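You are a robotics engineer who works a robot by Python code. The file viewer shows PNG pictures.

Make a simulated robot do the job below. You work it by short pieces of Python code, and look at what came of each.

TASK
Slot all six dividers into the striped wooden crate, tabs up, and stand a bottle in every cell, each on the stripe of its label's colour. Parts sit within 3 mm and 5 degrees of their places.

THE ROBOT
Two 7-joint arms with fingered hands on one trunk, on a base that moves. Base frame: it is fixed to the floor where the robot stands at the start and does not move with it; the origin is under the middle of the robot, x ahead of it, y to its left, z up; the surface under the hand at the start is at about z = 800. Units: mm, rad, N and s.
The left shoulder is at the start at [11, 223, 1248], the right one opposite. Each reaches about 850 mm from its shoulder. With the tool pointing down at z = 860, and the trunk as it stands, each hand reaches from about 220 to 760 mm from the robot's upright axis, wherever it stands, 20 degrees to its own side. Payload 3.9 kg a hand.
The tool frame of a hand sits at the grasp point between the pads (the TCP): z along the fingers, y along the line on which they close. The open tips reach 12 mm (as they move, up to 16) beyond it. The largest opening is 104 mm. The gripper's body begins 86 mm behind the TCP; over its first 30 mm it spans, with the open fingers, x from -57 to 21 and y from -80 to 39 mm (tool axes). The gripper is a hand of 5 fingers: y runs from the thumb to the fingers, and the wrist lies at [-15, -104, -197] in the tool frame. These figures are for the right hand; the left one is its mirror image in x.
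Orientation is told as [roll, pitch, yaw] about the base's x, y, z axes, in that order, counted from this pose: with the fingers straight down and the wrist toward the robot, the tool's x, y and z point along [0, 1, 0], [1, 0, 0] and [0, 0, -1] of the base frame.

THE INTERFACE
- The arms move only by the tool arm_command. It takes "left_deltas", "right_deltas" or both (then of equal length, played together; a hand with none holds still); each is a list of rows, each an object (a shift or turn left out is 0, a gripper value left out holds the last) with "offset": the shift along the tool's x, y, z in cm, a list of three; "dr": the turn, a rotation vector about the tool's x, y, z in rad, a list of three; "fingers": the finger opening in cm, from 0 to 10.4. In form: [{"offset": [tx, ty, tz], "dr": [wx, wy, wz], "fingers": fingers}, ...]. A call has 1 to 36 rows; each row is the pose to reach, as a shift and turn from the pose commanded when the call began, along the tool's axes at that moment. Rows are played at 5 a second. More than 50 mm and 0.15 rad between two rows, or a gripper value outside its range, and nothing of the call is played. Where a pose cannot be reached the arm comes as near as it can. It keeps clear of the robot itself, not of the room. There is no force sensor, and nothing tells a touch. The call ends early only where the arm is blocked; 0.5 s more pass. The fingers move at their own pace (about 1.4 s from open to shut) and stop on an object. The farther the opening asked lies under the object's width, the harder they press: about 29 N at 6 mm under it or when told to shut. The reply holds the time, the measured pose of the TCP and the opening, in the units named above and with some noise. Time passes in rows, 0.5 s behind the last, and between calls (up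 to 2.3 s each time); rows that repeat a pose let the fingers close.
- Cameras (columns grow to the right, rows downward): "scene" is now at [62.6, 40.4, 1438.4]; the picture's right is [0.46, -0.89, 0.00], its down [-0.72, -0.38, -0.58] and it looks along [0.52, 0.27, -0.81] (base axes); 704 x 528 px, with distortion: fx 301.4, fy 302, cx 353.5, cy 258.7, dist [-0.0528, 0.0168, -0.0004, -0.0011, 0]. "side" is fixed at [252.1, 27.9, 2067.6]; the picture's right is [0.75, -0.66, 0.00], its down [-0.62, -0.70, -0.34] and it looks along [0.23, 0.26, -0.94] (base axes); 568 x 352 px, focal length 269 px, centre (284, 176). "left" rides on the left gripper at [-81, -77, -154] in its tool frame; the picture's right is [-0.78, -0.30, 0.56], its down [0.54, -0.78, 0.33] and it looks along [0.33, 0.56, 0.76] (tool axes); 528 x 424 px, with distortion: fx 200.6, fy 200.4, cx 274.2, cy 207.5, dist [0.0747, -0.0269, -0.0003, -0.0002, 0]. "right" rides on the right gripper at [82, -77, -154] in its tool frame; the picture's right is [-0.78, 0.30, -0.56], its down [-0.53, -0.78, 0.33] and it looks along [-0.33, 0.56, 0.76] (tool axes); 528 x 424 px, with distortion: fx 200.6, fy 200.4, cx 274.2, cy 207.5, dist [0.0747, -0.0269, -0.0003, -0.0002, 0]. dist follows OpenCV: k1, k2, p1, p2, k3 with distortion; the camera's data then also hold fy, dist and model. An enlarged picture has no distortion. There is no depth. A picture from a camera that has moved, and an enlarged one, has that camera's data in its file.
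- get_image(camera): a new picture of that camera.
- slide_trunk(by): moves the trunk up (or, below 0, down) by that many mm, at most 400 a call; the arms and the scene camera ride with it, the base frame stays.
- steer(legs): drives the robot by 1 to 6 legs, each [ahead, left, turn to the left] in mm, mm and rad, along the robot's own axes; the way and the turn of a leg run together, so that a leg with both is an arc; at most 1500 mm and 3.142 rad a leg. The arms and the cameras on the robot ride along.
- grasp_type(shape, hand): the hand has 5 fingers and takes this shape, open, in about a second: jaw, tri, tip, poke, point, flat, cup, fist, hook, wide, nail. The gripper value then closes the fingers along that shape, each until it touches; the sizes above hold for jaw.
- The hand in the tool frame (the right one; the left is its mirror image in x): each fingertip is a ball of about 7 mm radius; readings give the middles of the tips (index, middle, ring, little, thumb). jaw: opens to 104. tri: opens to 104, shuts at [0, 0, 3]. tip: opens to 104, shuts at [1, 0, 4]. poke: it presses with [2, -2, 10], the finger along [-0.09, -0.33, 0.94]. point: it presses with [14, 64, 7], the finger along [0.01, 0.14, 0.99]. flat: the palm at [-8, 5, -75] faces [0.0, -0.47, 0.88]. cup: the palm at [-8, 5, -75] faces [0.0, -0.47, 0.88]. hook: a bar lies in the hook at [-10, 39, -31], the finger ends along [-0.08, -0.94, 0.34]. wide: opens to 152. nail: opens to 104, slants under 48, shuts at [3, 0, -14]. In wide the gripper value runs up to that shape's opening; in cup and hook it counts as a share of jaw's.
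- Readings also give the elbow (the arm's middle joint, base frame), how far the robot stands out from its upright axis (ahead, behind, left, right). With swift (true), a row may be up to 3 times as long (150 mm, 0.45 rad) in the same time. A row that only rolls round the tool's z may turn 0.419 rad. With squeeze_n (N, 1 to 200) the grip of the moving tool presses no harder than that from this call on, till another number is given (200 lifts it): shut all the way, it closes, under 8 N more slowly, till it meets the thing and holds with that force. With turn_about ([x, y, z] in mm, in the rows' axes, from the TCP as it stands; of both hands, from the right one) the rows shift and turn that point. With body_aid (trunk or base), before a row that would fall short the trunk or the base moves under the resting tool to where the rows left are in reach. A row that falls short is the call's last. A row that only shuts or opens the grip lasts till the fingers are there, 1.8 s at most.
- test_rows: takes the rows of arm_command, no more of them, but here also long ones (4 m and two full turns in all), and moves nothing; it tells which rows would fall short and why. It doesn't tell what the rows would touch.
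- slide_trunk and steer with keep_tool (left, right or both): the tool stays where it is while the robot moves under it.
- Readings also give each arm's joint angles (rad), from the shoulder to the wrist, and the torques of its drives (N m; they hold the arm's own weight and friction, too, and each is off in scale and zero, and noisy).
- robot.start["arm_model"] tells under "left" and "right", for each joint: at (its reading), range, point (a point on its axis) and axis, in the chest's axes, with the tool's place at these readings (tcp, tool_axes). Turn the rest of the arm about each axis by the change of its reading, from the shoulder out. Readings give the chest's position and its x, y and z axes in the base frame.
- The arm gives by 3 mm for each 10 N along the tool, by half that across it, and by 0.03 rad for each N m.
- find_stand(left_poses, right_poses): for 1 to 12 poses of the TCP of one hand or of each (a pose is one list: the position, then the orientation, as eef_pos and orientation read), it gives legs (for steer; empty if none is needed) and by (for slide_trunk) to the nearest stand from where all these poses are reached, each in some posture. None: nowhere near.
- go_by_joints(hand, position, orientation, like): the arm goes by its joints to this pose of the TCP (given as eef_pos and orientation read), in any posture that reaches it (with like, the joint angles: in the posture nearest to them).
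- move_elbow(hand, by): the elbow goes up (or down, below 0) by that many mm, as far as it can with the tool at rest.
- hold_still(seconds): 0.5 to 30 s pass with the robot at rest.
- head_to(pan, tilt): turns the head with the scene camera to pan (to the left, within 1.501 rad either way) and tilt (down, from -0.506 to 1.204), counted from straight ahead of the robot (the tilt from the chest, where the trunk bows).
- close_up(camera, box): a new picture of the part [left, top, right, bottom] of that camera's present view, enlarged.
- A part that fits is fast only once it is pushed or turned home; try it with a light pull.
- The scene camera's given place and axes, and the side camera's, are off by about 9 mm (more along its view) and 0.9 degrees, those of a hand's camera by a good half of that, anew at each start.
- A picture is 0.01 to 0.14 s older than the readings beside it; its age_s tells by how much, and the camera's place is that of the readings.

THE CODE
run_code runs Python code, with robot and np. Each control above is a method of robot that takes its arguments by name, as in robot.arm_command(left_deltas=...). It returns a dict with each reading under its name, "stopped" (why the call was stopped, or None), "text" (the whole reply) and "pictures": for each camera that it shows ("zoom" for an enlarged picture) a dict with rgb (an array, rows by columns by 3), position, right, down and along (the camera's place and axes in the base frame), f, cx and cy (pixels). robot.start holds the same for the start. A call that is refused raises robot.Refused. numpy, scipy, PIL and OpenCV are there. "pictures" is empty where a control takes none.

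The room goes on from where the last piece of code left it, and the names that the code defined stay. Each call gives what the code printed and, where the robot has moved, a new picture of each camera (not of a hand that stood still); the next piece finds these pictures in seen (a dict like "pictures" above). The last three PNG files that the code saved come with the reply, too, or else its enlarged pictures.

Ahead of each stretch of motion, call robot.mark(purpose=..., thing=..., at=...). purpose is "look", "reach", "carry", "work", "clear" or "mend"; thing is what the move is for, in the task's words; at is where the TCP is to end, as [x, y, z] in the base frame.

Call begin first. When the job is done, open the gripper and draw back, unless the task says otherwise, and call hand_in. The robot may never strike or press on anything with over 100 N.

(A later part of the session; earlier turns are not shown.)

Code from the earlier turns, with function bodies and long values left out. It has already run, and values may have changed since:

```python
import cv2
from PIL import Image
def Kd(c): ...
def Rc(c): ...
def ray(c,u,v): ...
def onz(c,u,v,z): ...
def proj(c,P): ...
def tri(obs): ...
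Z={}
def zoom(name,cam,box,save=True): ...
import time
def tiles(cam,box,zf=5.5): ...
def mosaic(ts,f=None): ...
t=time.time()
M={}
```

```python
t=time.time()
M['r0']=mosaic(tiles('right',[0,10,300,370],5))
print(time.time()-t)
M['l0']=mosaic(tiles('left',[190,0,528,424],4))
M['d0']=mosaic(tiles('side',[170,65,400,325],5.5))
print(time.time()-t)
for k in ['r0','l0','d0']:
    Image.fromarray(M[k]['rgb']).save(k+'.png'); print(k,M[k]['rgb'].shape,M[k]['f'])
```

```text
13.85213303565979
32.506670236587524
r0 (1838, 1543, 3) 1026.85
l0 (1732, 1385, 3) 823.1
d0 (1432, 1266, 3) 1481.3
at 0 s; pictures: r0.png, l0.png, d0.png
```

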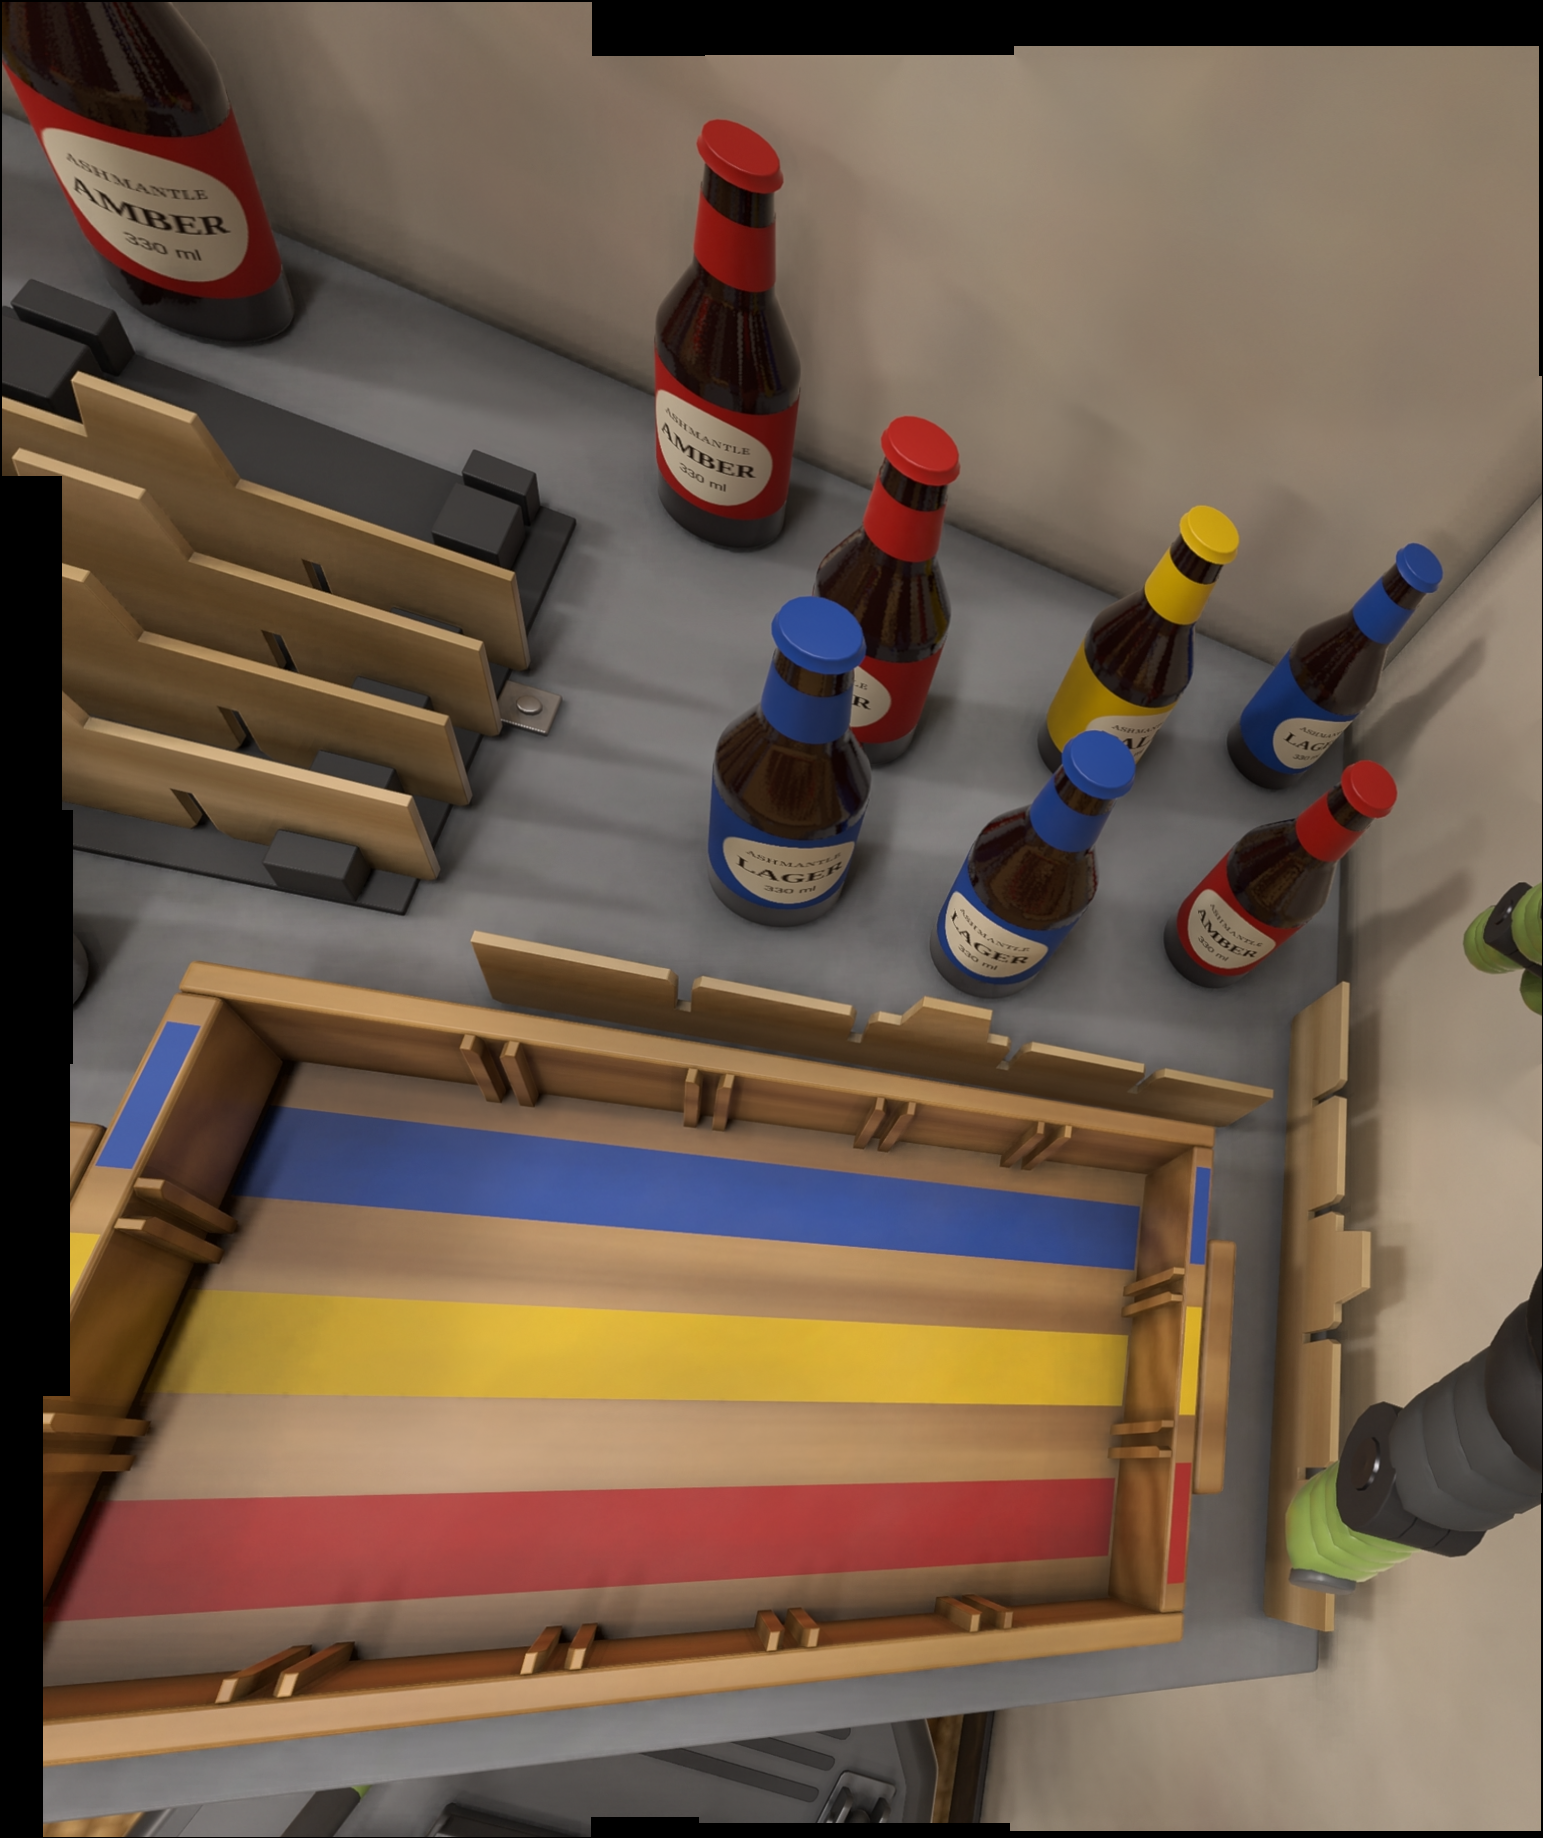

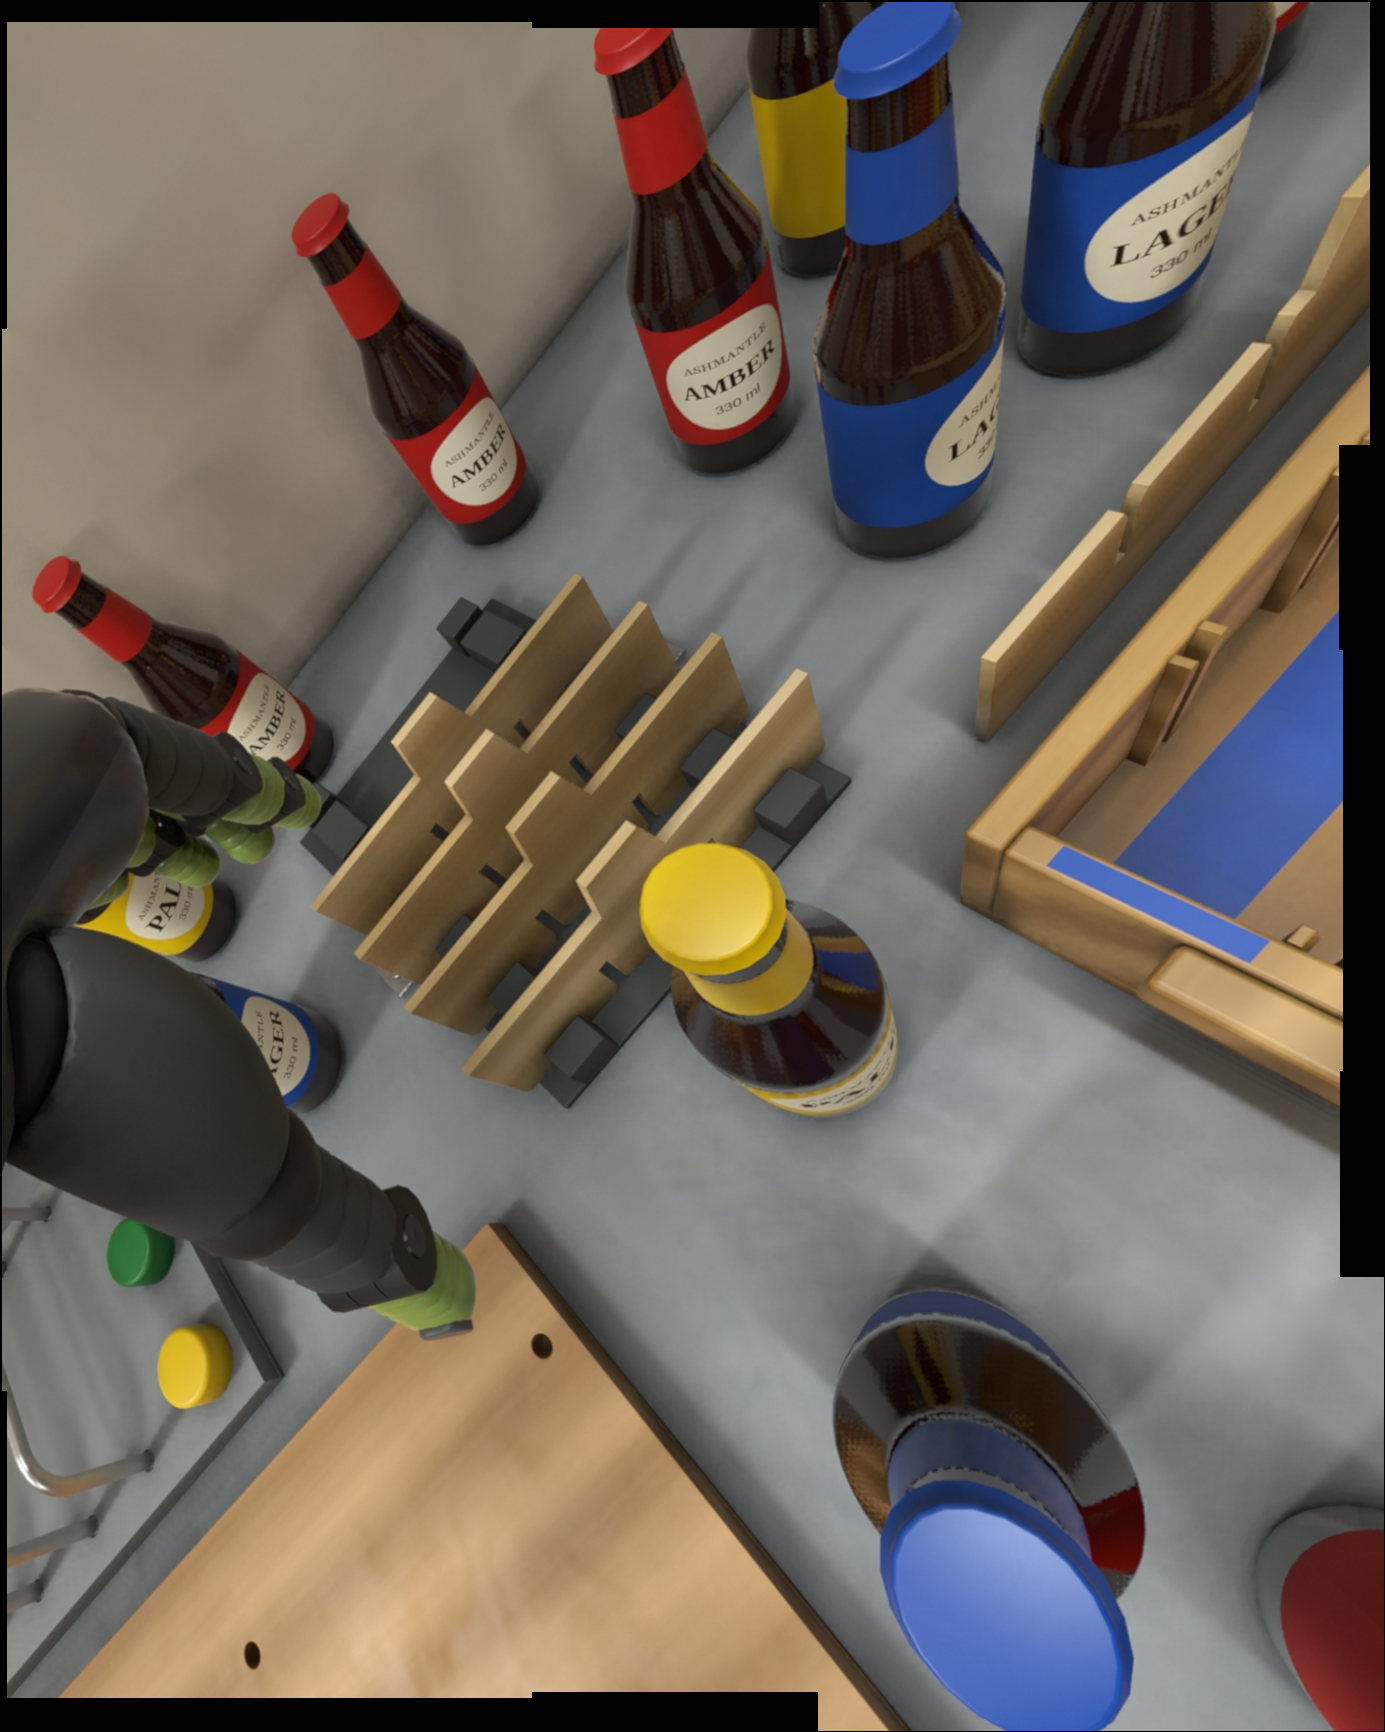

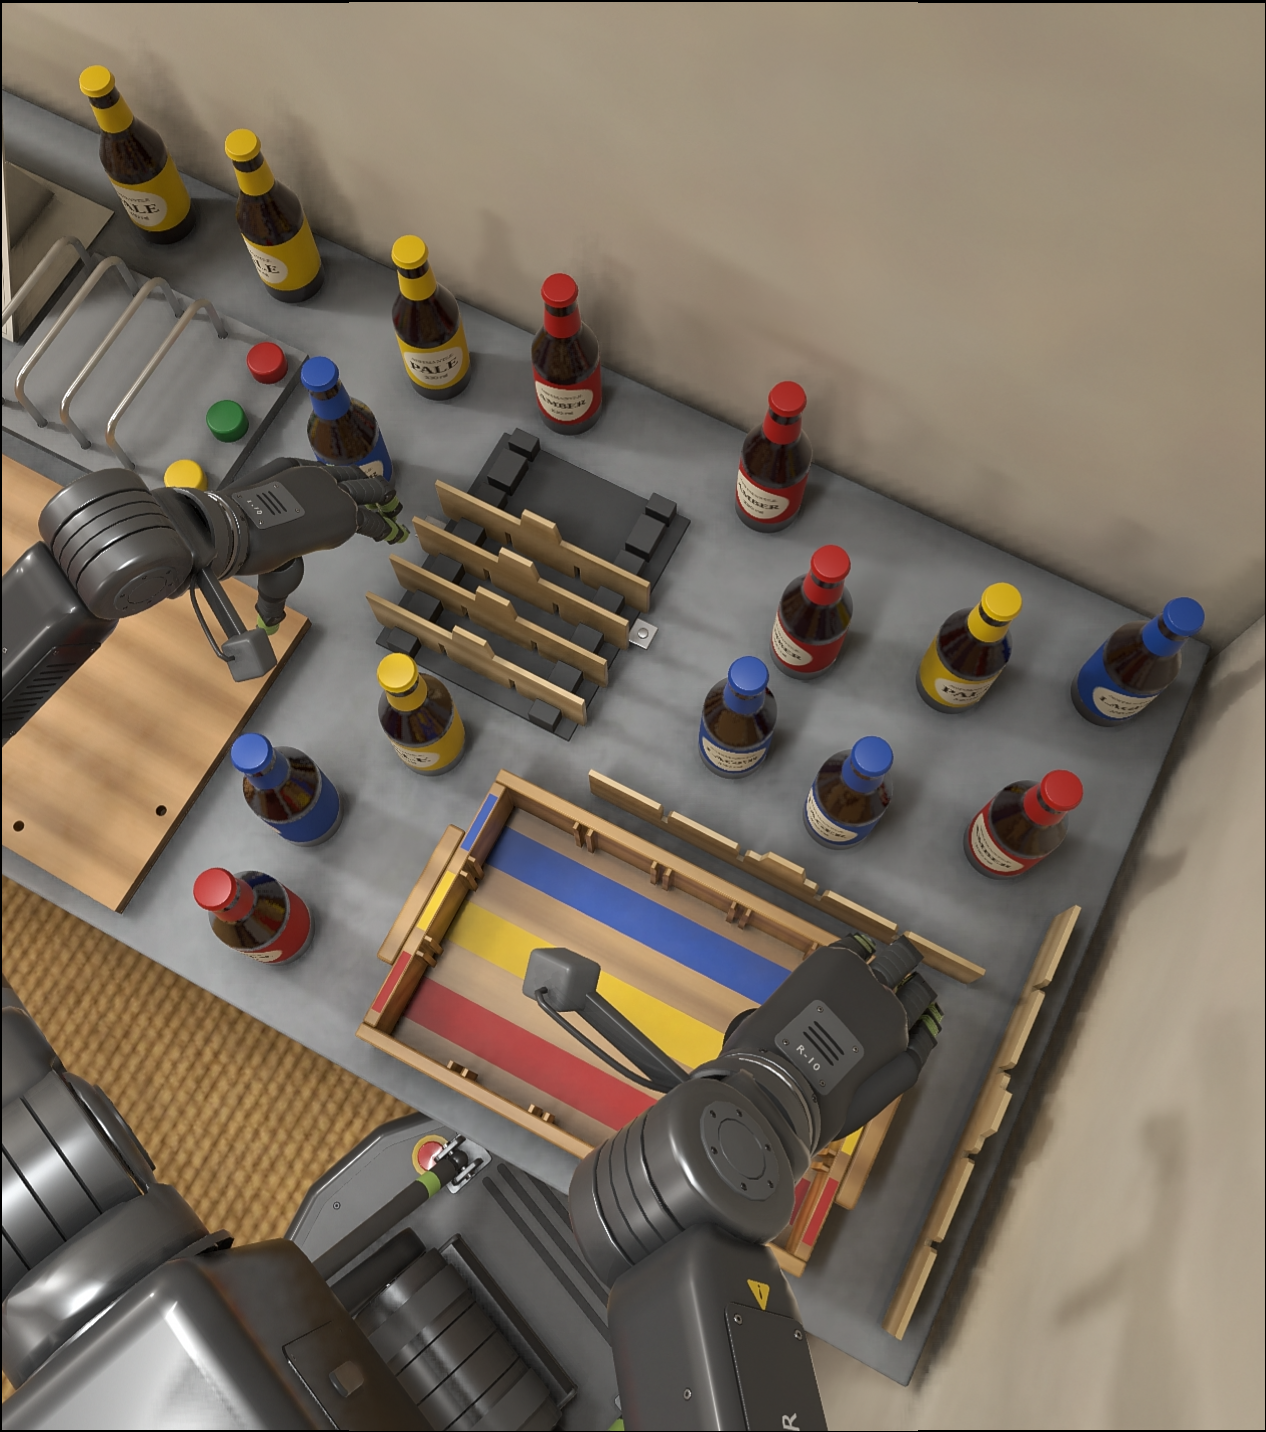

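View /workdir/runs/start0/s0.png

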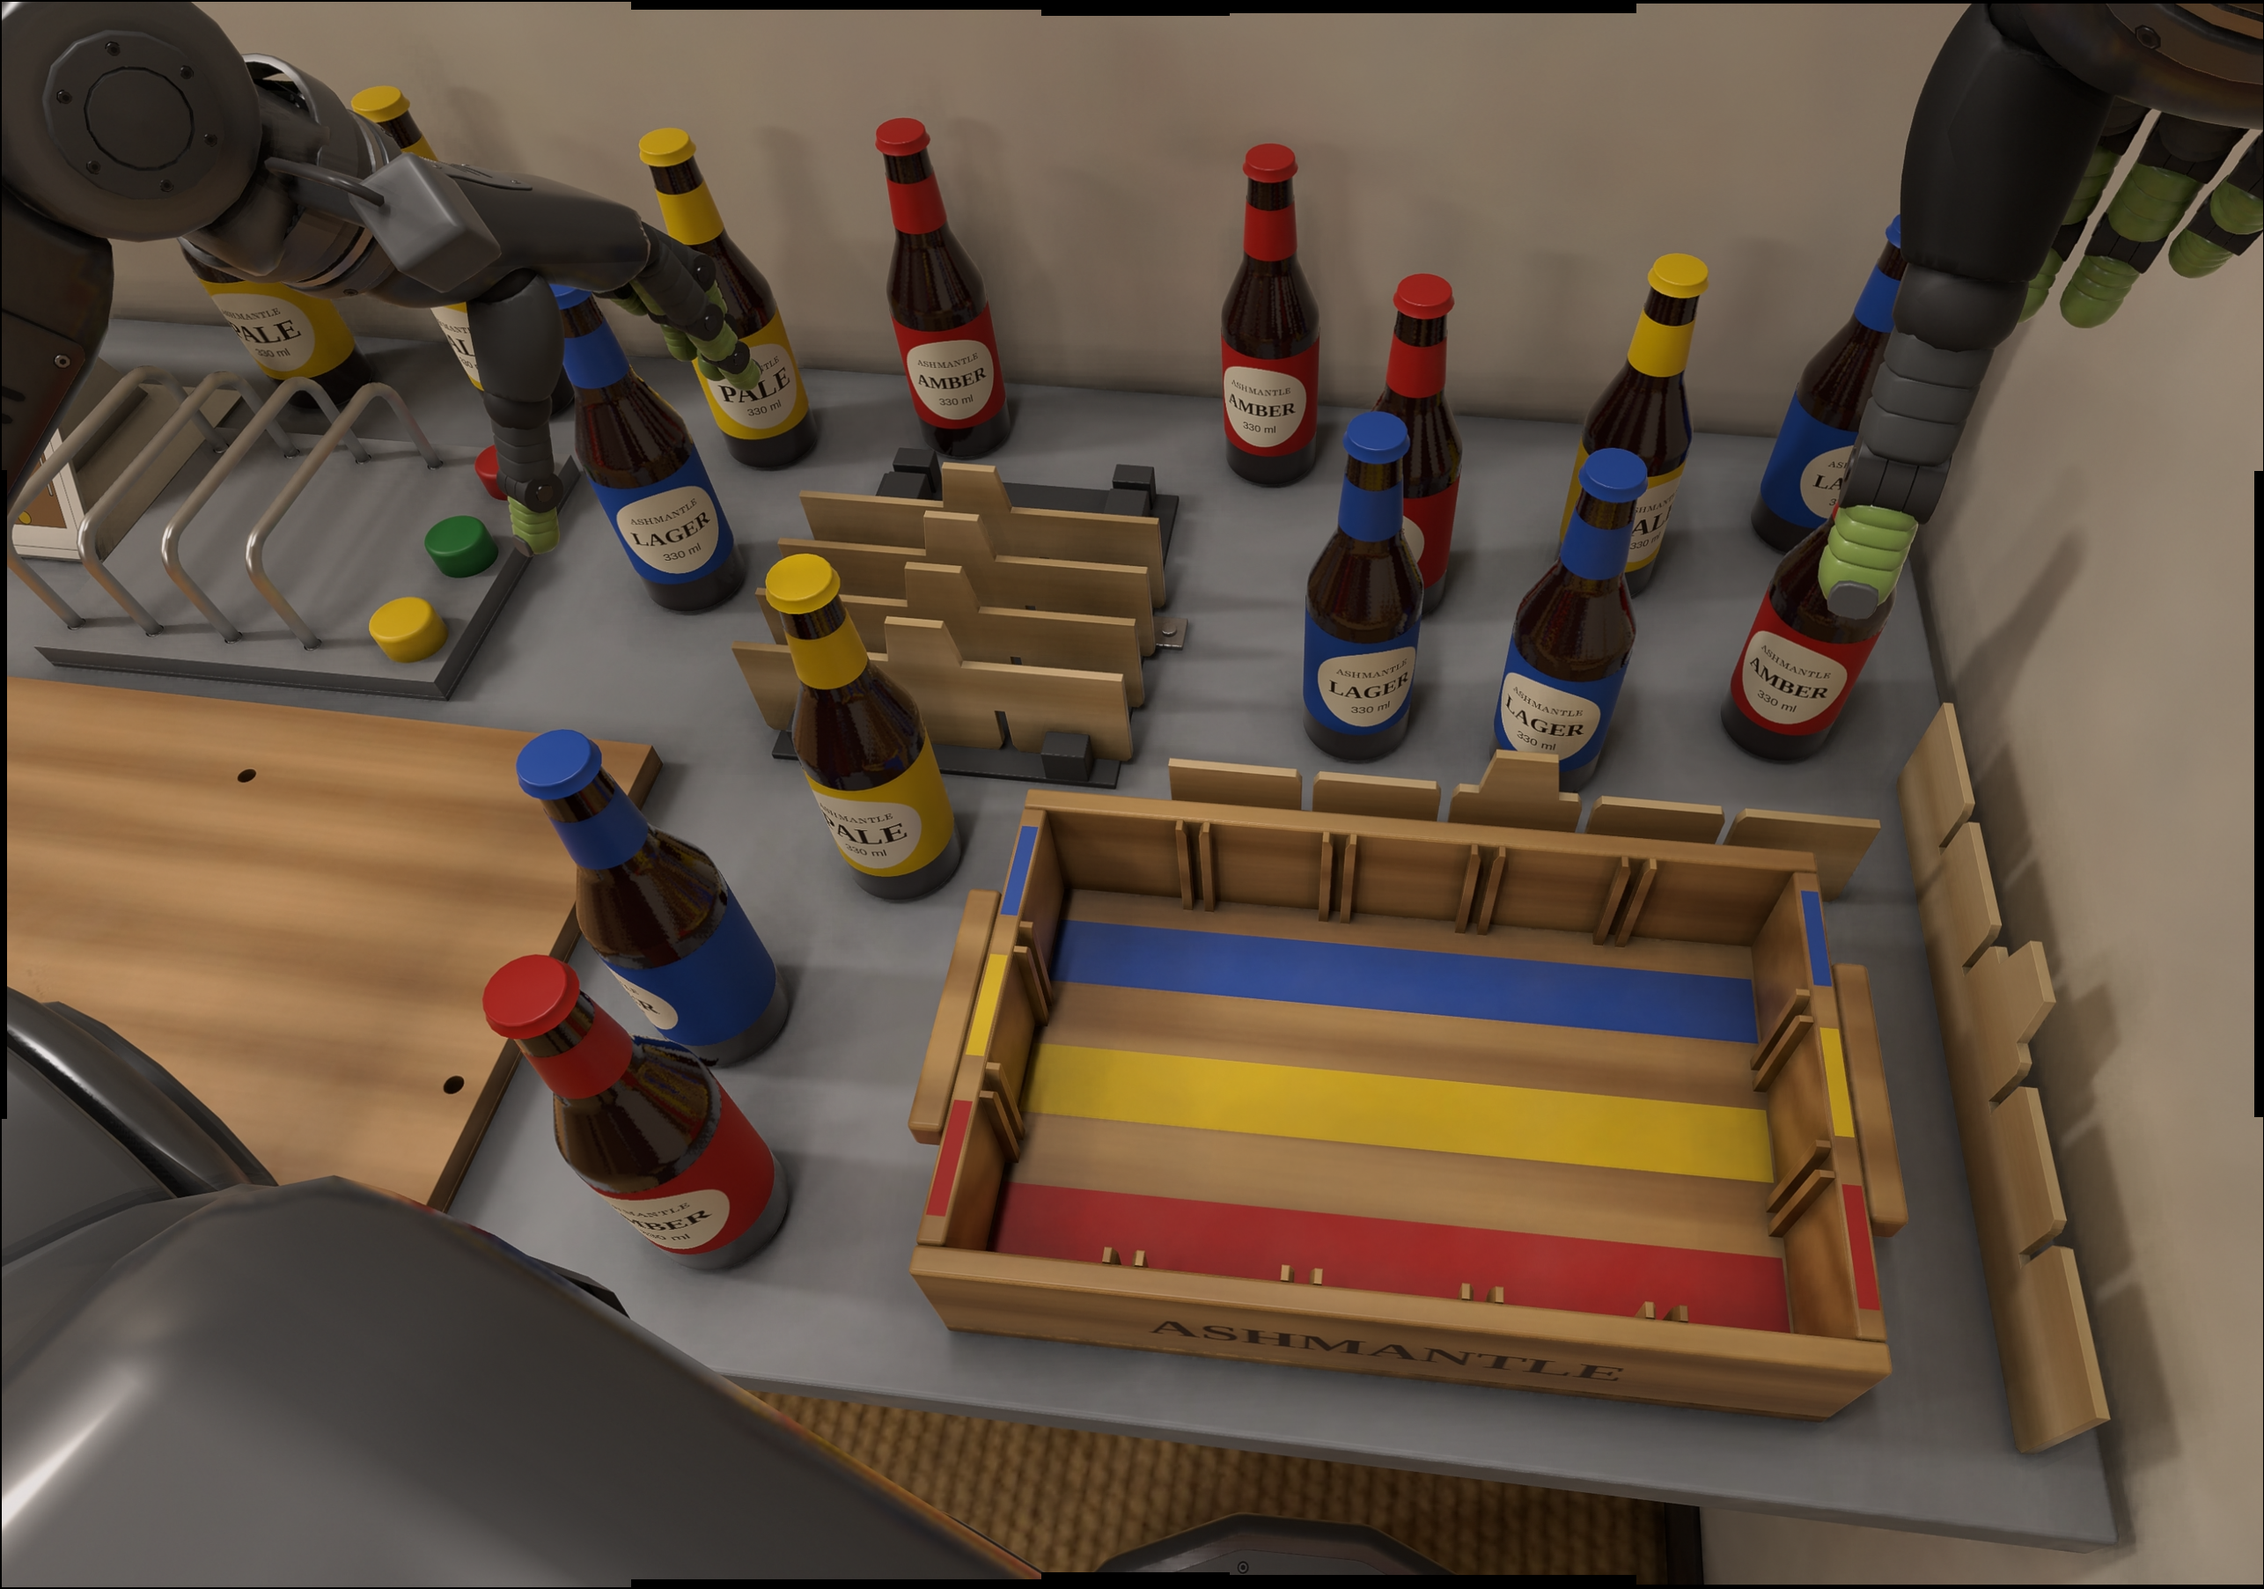

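```python
from scipy.optimize import least_squares
from scipy.spatial.transform import Rotation as Rot
k=2572/2296
def S(u,v): return ((u+.5)*k-.5,(v+.5)*k-.5)
OB={
'lb1':dict(s0=S(1037,838),r0=(166,1022),l0=(1047,864),d0=(490,794)),
'lb2':dict(s0=S(1052,839),r0=(200,1025),l0=(1063,847),d0=(498,798)),
'lb3':dict(s0=S(1031,928),r0=(132,1168),l0=(1269,942),d0=(470,851)),
'lb4':dict(s0=S(1015,927),r0=(96,1166),l0=(1254,962),d0=(461,847)),
'rb1':dict(s0=S(1826,903),r0=(1197,1167)),
'rb3':dict(s0=S(1858,1000),r0=(1205,1264)),
'rr1':dict(s0=S(1868,1201),r0=(1176,1463),d0=(828,1178)),
'rr3':dict(s0=S(1906,1328),r0=(1185,1583),d0=(812,1246)),
'lr1':dict(s0=S(968,1115),d0=(403,951)),
'lr3':dict(s0=S(957,1233),d0=(380,1012)),
'fb_r1':dict(s0=S(1776,993),r0=(1139,1206)),
'fb_r2':dict(s0=S(1783,1058),r0=(1134,1269)),
'fy_r1':dict(s0=S(1790,1126),r0=(1128,1335)),
'fy_r2':dict(s0=S(1798,1198),r0=(1122,1405)),
'fr_r1':dict(s0=S(1807,1276),r0=(1114,1478)),
'A_l':dict(s0=S(1186,773),r0=(473,937),l0=(988,658),d0=(590,774)),
'A_r':dict(s0=S(1906,835),r0=(1272,1094),d0=(984,971)),
'A_tl':dict(s0=S(1518,764),r0=(923,1001),d0=(767,855)),
'A_tr':dict(s0=S(1581,769),r0=(991,1014),d0=(805,873)),
'B_far':dict(s0=S(1976,713),r0=(1346,983),d0=(1076,907)),
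'B_near':dict(s0=S(2134,1440),r0=(1330,1630),d0=(899,1337)),
'B_tf':dict(s0=S(2066,955),r0=(1366,1232),d0=(1007,1090)),
'B_tn':dict(s0=S(2080,1016),r0=(1365,1288),d0=(992,1129)),
'S1_r':dict(s0=S(1139,687),r0=(409,801),l0=(803,673),d0=(584,704)),
'S1_l':dict(s0=S(743,654),l0=(466,1074),d0=(367,596)),
'S2_r':dict(s0=S(1151,631),r0=(445,721),l0=(716,636),d0=(606,663)),
'S2_l':dict(s0=S(766,600),l0=(409,1009),d0=(391,558)),
'S3_r':dict(s0=S(1163,578),r0=(481,647),l0=(643,603),d0=(628,624)),
'S3_l':dict(s0=S(790,549),l0=(358,955),d0=(414,520)),
'S4_r':dict(s0=S(1175,527),r0=(514,576),l0=(580,576),d0=(649,586)),
'S4_l':dict(s0=S(811,501),l0=(314,907),d0=(436,484)),
'S1_tl':dict(s0=S(898,628),l0=(580,884),d0=(453,628)),
'S1_tr':dict(s0=S(956,633),l0=(631,824),d0=(486,644)),
'S4_tl':dict(s0=S(956,471),r0=(76,377),l0=(394,741),d0=(521,513)),
'S4_tr':dict(s0=S(1010,475),r0=(193,416),l0=(432,695),d0=(554,529)),
'screw':dict(s0=S(1186,637),r0=(529,705),d0=(642,633)),
'hole1':dict(s0=S(460,1099),d0=(161,810)),
'hole2':dict(s0=S(250,786),l0=(252,1655)),
'btnY':dict(s0=S(412,626),l0=(183,1367),d0=(184,475)),
'btnG':dict(s0=S(465,542),l0=(129,1253),d0=(226,416)),
'tabFR':dict(s0=S(2148,1560),r0=(1318,1668),d0=(908,1386)),
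'R1':dict(s0=S(538,1002),d0=(213,886)),
'B1':dict(s0=S(566,766),l0=(1005,1620),d0=(250,750)),
'Y1':dict(s0=S(813,583),l0=(708,903),d0=(397,670)),
'B2':dict(s0=S(1395,436),r0=(818,628),l0=(896,42),d0=(748,673)),
'B3':dict(s0=S(1636,473),r0=(1100,760),d0=(872,753)),
'R2':dict(s0=S(1444,293),r0=(921,444),d0=(830,561)),
'Y2':dict(s0=S(1702,272),r0=(1211,530),d0=(1002,599)),
'R3':dict(r0=(1370,785),d0=(1062,787)),
'B4':dict(r0=(1420,564),d0=(1185,613)),
'R4':dict(s0=S(1288,158),r0=(740,149),l0=(318,221),d0=(788,396)),
'R5':dict(s0=S(914,132),l0=(54,582),d0=(559,288)),
'Y3':dict(s0=S(675,143),d0=(409,249)),
'Y5':dict(s0=S(384,100),d0=(96,78)),
}
def adj(c,p):
    c=dict(c); R=Rot.from_rotvec(p[3:6]).as_matrix()
    c['position']=np.array(c['position'])+p[:3]
    for a in ('right','down','along'): c[a]=R@np.array(c[a])
    return c
cams=['s0','r0','l0','d0']; names=list(OB)
P0=np.array([tri([(M[c],*uv) for c,uv in OB[n].items()])[0] for n in names])
sig={'s0':(6,.009),'d0':(6,.009),'r0':(3,.005),'l0':(3,.005)}
def pj(c,P):
    q=(np.asarray(P,float)-c['position'])@Rc(c).T
    return np.stack([c['cx']+c['f']*q[...,0]/q[...,2],c['cy']+c['f']*q[...,1]/q[...,2]],-1)
def res(x):
    C={c:adj(M[c],x[6*i:6*i+6]) for i,c in enumerate(cams)}; P=x[24:].reshape(-1,3); r=[]
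    for n,p in zip(names,P):
        for c,uv in OB[n].items(): r+=list((pj(C[c],p)-uv)/1.2)
    for i,c in enumerate(cams): r+=list(x[6*i:6*i+3]/sig[c][0])+list(x[6*i+3:6*i+6]/sig[c][1])
    return np.array(r)
sol=least_squares(res,np.r_[np.zeros(24),P0.ravel()],loss='soft_l1',x_scale='jac')
x=sol.x; C={c:adj(M[c],x[6*i:6*i+6]) for i,c in enumerate(cams)}; PT=dict(zip(names,x[24:].reshape(-1,3)))
for i,c in enumerate(cams): print(c,x[6*i:6*i+3],np.degrees(x[6*i+3:6*i+6]).round(2).tolist())
for n in names: print(n,PT[n],[round(float(np.linalg.norm(pj(C[c],PT[n])-uv)),1) for c,uv in OB[n].items()])
```

```text
s0 [ 4.7 -4.8 -0. ] [0.01, 0.15, 0.24]
r0 [-6.3  1.3 -3.6] [0.33, 0.11, 0.11]
l0 [ 2.3 -1.   1.4] [-0.65, -0.06, -0.26]
d0 [-0.2  3.1  5.5] [0.33, -0.14, 0.25]
lb1 [352.  320.2 885.8] [1.0, 1.0, 2.5, 0.2]
lb2 [355.1 313.4 885.4] [1.0, 0.5, 0.4, 0.3]
lb3 [309.  294.5 885.4] [0.6, 0.4, 0.4, 1.3]
lb4 [305.8 301.  886.5] [0.9, 0.2, 0.3, 1.2]
rb1 [488.6 -20.8 887.5] [0.5, 0.8]
rb3 [446.4 -46.9 886.4] [0.3, 0.5]
rr1 [357.4 -73.6 887.7] [0.1, 0.9, 1.6]
rr3 [314.7 -99.3 887.8] [0.6, 0.6, 0.4]
lr1 [220.6 267.2 885.7] [0.2, 0.5]
lr3 [177.9 243.  882.7] [0.1, 0.2]
fb_r1 [482.3 -20.6 812. ] [0.2, 0.3]
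fb_r2 [449.7 -34.1 811.2] [0.2, 0.2]
fy_r1 [416.6 -47.1 811.7] [0.3, 0.4]
fy_r2 [383.2 -60.  813.4] [0.4, 0.5]
fr_r1 [350.5 -73.4 812.5] [0.5, 0.6]
A_l [427.7 283.1 871.1] [0.7, 0.8, 3.0, 1.9]
A_r [556.5 -46.  872.4] [0.1, 0.8, 0.9]
A_tl [485.5 132.1 903. ] [0.5, 0.7, 1.2]
A_tr [498.3 104.5 900.8] [0.2, 0.7, 2.6]
B_far [648.5 -59.1 874.5] [0.5, 0.9, 0.1]
B_near [ 320.9 -188.6  870.7] [0.5, 0.2, 1.6]
B_tf [ 498.2 -117.7  903.7] [1.1, 0.4, 2.6]
B_tn [ 470.4 -128.5  903.6] [0.9, 0.7, 0.9]
S1_r [461.5 331.3 875.9] [0.6, 0.7, 0.6, 1.4]
S1_l [383.6 529.6 875.6] [0.3, 0.7, 1.4]
S2_r [499.  346.3 875.7] [0.3, 0.6, 0.6, 1.0]
S2_l [420.7 543.1 876.8] [2.2, 1.3, 1.1]
S3_r [536.3 360.3 875.9] [0.9, 0.5, 0.8, 0.9]
S3_l [458.6 558.3 875.9] [1.5, 1.2, 0.6]
S4_r [573.6 374.7 876.3] [0.9, 1.0, 1.4, 0.8]
S4_l [494.9 572.  877.2] [1.7, 1.9, 0.3]
S1_tl [417.7 444.9 906. ] [0.6, 0.8, 1.1]
S1_tr [428.9 416.9 905.3] [0.3, 0.3, 0.6]
S4_tl [528.7 487.  907.2] [1.4, 0.6, 2.5, 2.7]
S4_tr [540.7 460.8 905.9] [1.7, 1.1, 0.5, 3.0]
screw [557.3 363.  806.6] [0.2, 0.5, 1.0]
hole1 [134.8 513.7 815.8] [0.2, 0.6]
hole2 [215.3 755.  817.5] [0.6, 0.5]
btnY [333.4 749.9 835.3] [2.6, 3.4, 1.8]
btnG [398.9 775.9 834.5] [1.2, 4.1, 0.6]
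tabFR [ 306.8 -228.2  802.3] [0.5, 0.3, 0.9]
R1 [ 151.3  366.4 1012.5] [0.5, 3.0]
B1 [ 228.7  430.  1015.9] [6.8, 0.5, 0.7]
Y1 [ 348.5  408.  1014.7] [3.7, 1.6, 0.6]
B2 [ 545.8  232.9 1014.2] [3.0, 0.8, 2.2, 0.1]
B3 [ 570.7  127.1 1017.2] [0.9, 2.4, 1.0]
R2 [ 654.4  257.3 1016. ] [0.4, 0.6, 0.3]
Y2 [ 731.2  148.8 1015.8] [1.7, 1.2, 0.8]
R3 [ 658.9   17.5 1013.8] [0.1, 0.1]
B4 [ 829.3   48.9 1013.5] [0.2, 0.3]
R4 [ 728.8  383.7 1014.8] [1.1, 0.3, 2.4, 0.6]
R5 [ 656.8  583.1 1013.3] [1.7, 1.7, 0.5]
Y3 [ 586.7  695.2 1013.4] [0.3, 0.6]
Y5 [600.8 975.8 962.7] [0.8, 145.2]
at 0 s; pictures: none, as the robot has not moved
```

```python
th=np.radians(21.8)
def T(p):
    p=np.asarray(p,float); c,s=np.cos(th),np.sin(th)
    q=p.copy(); q[...,0]=c*p[...,0]+s*p[...,1]; q[...,1]=-s*p[...,0]+c*p[...,1]; return q
def B(p):
    p=np.asarray(p,float); c,s=np.cos(th),np.sin(th)
    q=p.copy(); q[...,0]=c*p[...,0]-s*p[...,1]; q[...,1]=s*p[...,0]+c*p[...,1]; return q
for n in names: print(n,T(PT[n]),end='; ')
print()
print('Y4',T(tri([(C['s0'],*S(384,100)),(C['d0'],242,141)])[0]),T(onz(C['d0'],242,141,1014.5)),'Y5',T(onz(C['d0'],96,78,1014.5)),'B5',T(onz(C['d0'],319,370,1014.5)))
# table edges
for nm,c,uv in [('back','r0',(350,265)),('back','r0',(1050,578)),('back','d0',(900,502)),('back','d0',(60,115)),('back','s0',S(1130,396)),('corner','d0',(1211,651)),('right','r0',(1340,900)),('right','d0',(1130,850)),('right','s0',S(1960,660)),('front','d0',(300,1012)),('front','s0',S(1300,1458))]:
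    print(nm,c,T(onz(C[c],*uv,801)))
for nm,c,uv in [('floor-baseboard','s0',S(1690,1540)),('floor-baseboard','r0',(962,1730)),('floor-baseboard','r0',(945,1820))]:
    print(nm,T(onz(C[c],*uv,0)))
# vertical corner line
def vline(obs):
    A=[];b=[]
    for c,u,v in obs:
        o,r=ray(C[c],u,v); n=np.array([-r[1],r[0]]);n/=np.linalg.norm(n); A.append(n);b.append(n@o[:2])
    p=np.linalg.lstsq(np.array(A),np.array(b),rcond=None)[0]; return T(np.r_[p,0]), np.array(A)@p-b
print(vline([('r0',1540,497),('r0',1440,612),('d0',1262,618),('s0',*S(2040,375)),('s0',*S(2003,470))]))
def crop(c,box,name,s=1):
    im=c['rgb'][box[1]:box[3],box[0]:box[2]]
    im=cv2.resize(im,None,fx=s,fy=s,interpolation=cv2.INTER_CUBIC); Image.fromarray(im).save(name+'.png')
zoom('w1','right',[250,0,430,170]); zoom('w2','side',[370,20,568,200]); zoom('w3','scene',[420,395,520,528])
```

```text
lb1 [445.7 166.6 885.8]; lb2 [446.1 159.1 885.4]; lb3 [396.3 158.7 885.4]; lb4 [395.7 165.9 886.5]; rb1 [ 445.9 -200.8  887.5]; rb3 [ 397.1 -209.3  886.4]; rr1 [ 304.5 -201.1  887.7]; rr3 [ 255.3 -209.   887.8]; lr1 [304.  166.2 885.7]; lr3 [255.4 159.6 882.7]; fb_r1 [ 440.2 -198.3  812. ]; fb_r2 [ 404.8 -198.7  811.2]; fy_r1 [ 369.3 -198.4  811.7]; fy_r2 [ 333.5 -198.   813.4]; fr_r1 [ 298.1 -198.3  812.5]; A_l [502.2 104.1 871.1]; A_r [ 499.6 -249.4  872.4]; A_tl [499.9 -57.6 903. ]; A_tr [501.4 -88.  900.8]; B_far [ 580.2 -295.7  874.5]; B_near [ 227.9 -294.3  870.7]; B_tf [ 418.8 -294.3  903.7]; B_tn [ 389.  -294.   903.6]; S1_r [551.5 136.3 875.9]; S1_l [552.9 349.3 875.6]; S2_r [591.9 136.2 875.7]; S2_l [592.3 348.  876.8]; S3_r [631.8 135.4 875.9]; S3_l [633.2 348.  875.9]; S4_r [671.7 134.8 876.3]; S4_l [671.9 347.3 877.2]; S1_tl [553.1 258.  906. ]; S1_tr [553.1 227.8 905.3]; S4_tl [671.8 255.8 907.2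]; S4_tr [673.2 227.1 905.9]; screw [652.2 130.1 806.6]; hole1 [315.9 426.9 815.8]; hole2 [480.3 621.  817.5]; btnY [588.  572.5 835.3]; btnG [658.6 572.3 834.5]; tabFR [ 200.1 -325.8  802.3]; R1 [ 276.6  284.  1012.5]; B1 [ 372.1  314.3 1015.9]; Y1 [ 475.1  249.4 1014.7]; B2 [ 593.3   13.6 1014.2]; B3 [ 577.1  -93.9 1017.2]; R2 [ 703.1   -4.1 1016. ]; Y2 [ 734.1 -133.4 1015.8]; R3 [ 618.3 -228.4 1013.8]; B4 [ 788.2 -262.6 1013.5]; R4 [ 819.2   85.6 1014.8]; R5 [ 826.3  297.5 1013.3]; Y3 [ 802.9  427.6 1013.4]; Y5 [920.2 682.9 962.7]; 
Y4 [ 833.5  613.2 1011.7] [ 831.9  611.4 1014.5] Y5 [ 830.8  762.3 1014.5] B5 [ 668.9  435.1 1014.5]
back r0 [881.4 261.6 801. ]
back r0 [870.8 -97.7 801. ]
back d0 [881.3 -25.6 801. ]
back d0 [891.8 935.7 801. ]
back s0 [879.7 203.4 801. ]
corner d0 [ 872.6 -335.7  801. ]
right r0 [ 687.  -332.6  801. ]
right d0 [ 667.7 -333.7  801. ]
right s0 [ 687.1 -332.8  801. ]
front d0 [225.8 234.5 801. ]
front s0 [203.   16.5 801. ]
floor-baseboard [ 330.6 -334.5    0. ]
floor-baseboard [  40.9 -331.6    0. ]
floor-baseboard [ -38.3 -326.5    0. ]
(array([1006.4, -433. ,    0. ]), array([ -9.7,  -7.5, -27.2,  18.2,  26.1]))
at 0 s; pictures: w1.png, w2.png, w3.png
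```

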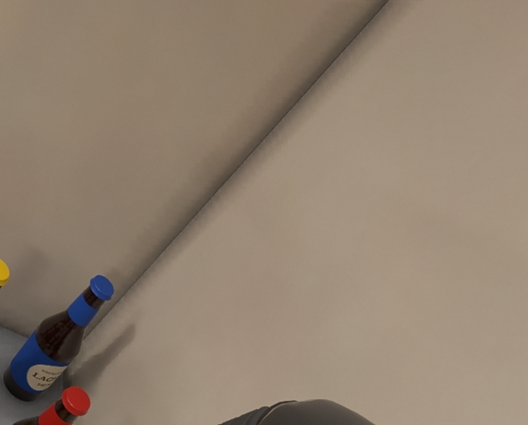

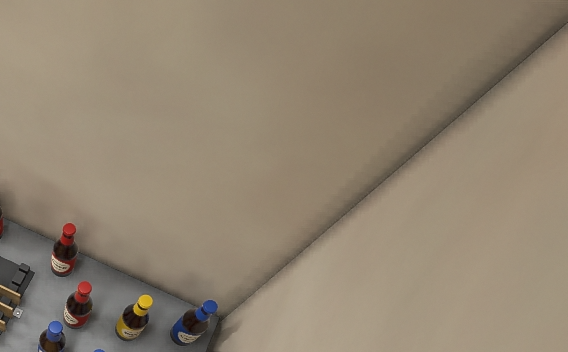

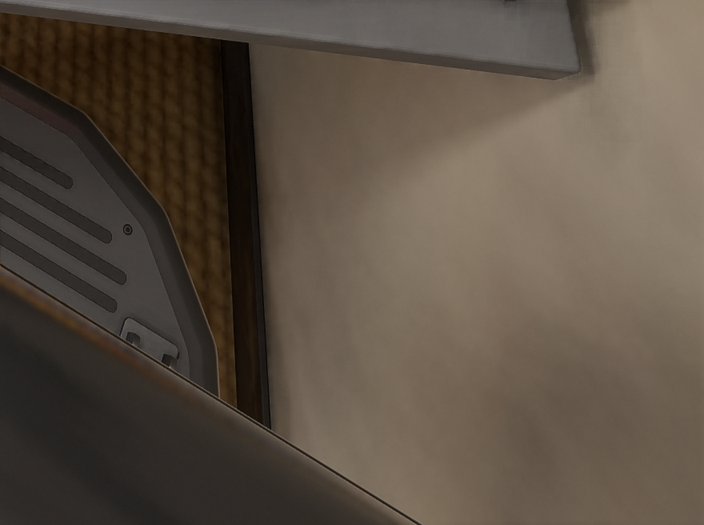

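```python
X0={c:x[6*i:6*i+6].copy() for i,c in enumerate(cams)}
C['w1']=adj(Z['w1'],X0['r0']);C['w2']=adj(Z['w2'],X0['d0']);C['w3']=adj(Z['w3'],X0['s0'])
zoom('w4','scene',[420,0,600,200]); C['w4']=adj(Z['w4'],X0['s0'])
print(vline([('w1',387,1),('w1',150,263),('w2',566,23),('w2',300,251)]))
for uv in [(249,43),(271,428)]:
    print([T(onz(C['w3'],*uv,z)) for z in (70,80,100)])
for uv in [(221,42),(237,405)]: print(T(onz(C['w3'],*uv,0)))
for uv in [(242,43),(264,425)]: print([T(onz(C['w3'],*uv,z)) for z in (70,80,100)])
zoom('h1','scene',[120,100,260,215]); zoom('h2','right',[230,130,528,400])
```

```text
(array([ 882.7, -345.9,    0. ]), array([ 1. , -1.1,  1.7, -1.6]))
[array([ 331.1, -347.8,   70. ]), array([ 329.3, -345.2,   80. ]), array([ 325.5, -340. ,  100. ])]
[array([  -1.2, -344.3,   70. ]), array([  -0.6, -341.8,   80. ]), array([   0.5, -336.6,  100. ])]
[ 341.9 -333.3    0. ]
[   9.3 -329.9    0. ]
[array([ 330.3, -340. ,   70. ]), array([ 328.5, -337.5,   80. ]), array([ 324.8, -332.4,  100. ])]
[array([   0.3, -337.9,   70. ]), array([   0.9, -335.4,   80. ]), array([   2. , -330.3,  100. ])]
at 0 s; pictures: w4.png, h1.png, h2.png
```

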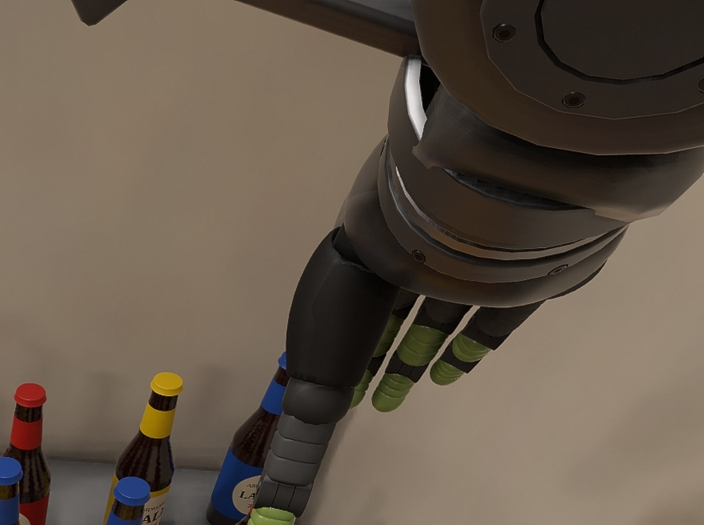

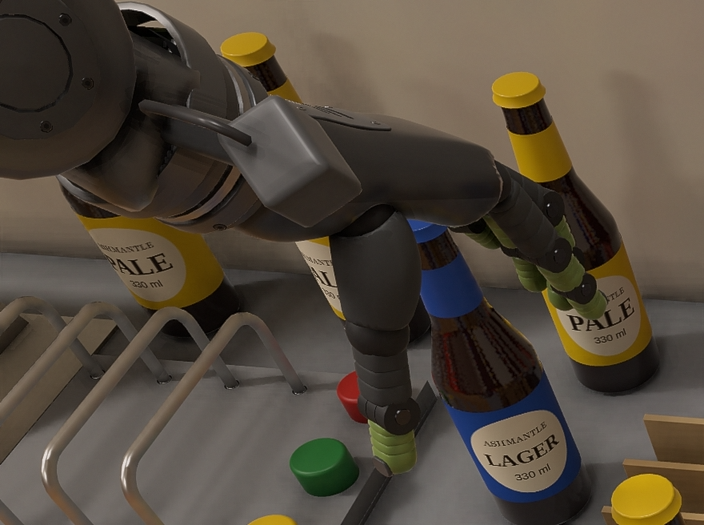

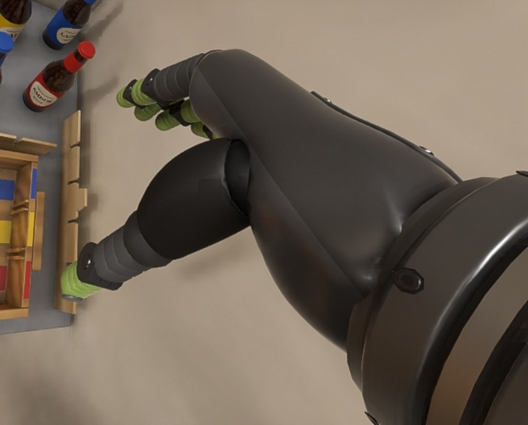

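```python
zoom('k1','side',[130,200,340,352]); zoom('k2','right',[0,310,200,424]); zoom('k3','side',[0,60,260,352])
r=robot.test_rows(left_deltas=[{"offset":[0,10,0],"dr":[0,0,0]},{"offset":[0,30,0],"dr":[0,0,0]},{"offset":[0,45,0],"dr":[0,0,0]}])
print({k:v for k,v in r.items() if k!='pictures'})
for p in [(826,297),(831,762),(788,-263)]:
    q=B([p[0],p[1],1000.])
    r=robot.find_stand(left_poses=[list(q)+[0,0,th]])
    print(p,{k:v for k,v in r.items() if k!='pictures'})
```

```text
{'stopped': None, 'text': 'left hand would fall short: row 3 (row 3: the arm is stretched; short by 123.0 mm and 0.0 rad; no clear posture reaches the last pose from here; it does with the base 200.0 mm ahead and 0.0 to the left; with body_aid the robot looks for a place from which the rows are in reach)\nleft fingertips at the last pose, as now bent (base frame): [[864.0, 481.0, 1048.0], [865.0, 498.0, 1047.0], [866.0, 515.0, 1051.0], [863.0, 530.0, 1070.0], [747.0, 487.0, 1049.0]]', 'left hand would fall short': 'row 3 (row 3: the arm is stretched; short by 123.0 mm and 0.0 rad; no clear posture reaches the last pose from here; it does with the base 200.0 mm ahead and 0.0 to the left; with body_aid the robot looks for a place from which the rows are in reach)', 'left fingertips at the last pose, as now bent (base frame)': [[864.0, 481.0, 1048.0], [865.0, 498.0, 1047.0], [866.0, 515.0, 1051.0], [863.0, 530.0, 1070.0], [747.0, 487.0, 1049.0]]}
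(826, 297) {'stopped': None, 'text': 'legs: [[150.0, 75.0, 0.0]]\nby: 0.0', 'legs': [[150.0, 75.0, 0.0]], 'by': 0.0}
(831, 762) {'stopped': None, 'text': 'legs: [[75.0, 375.0, 0.0]]\nby: 0.0', 'legs': [[75.0, 375.0, 0.0]], 'by': 0.0}
(788, -263) {'stopped': None, 'text': 'legs: [[75.0, 0.0, 0.0], [0.0, 0.0, -1.047]]\nby: 0.0', 'legs': [[75.0, 0.0, 0.0], [0.0, 0.0, -1.047]], 'by': 0.0}
at 0 s; pictures: scene, side, k1.png, k2.png, k3.png
```

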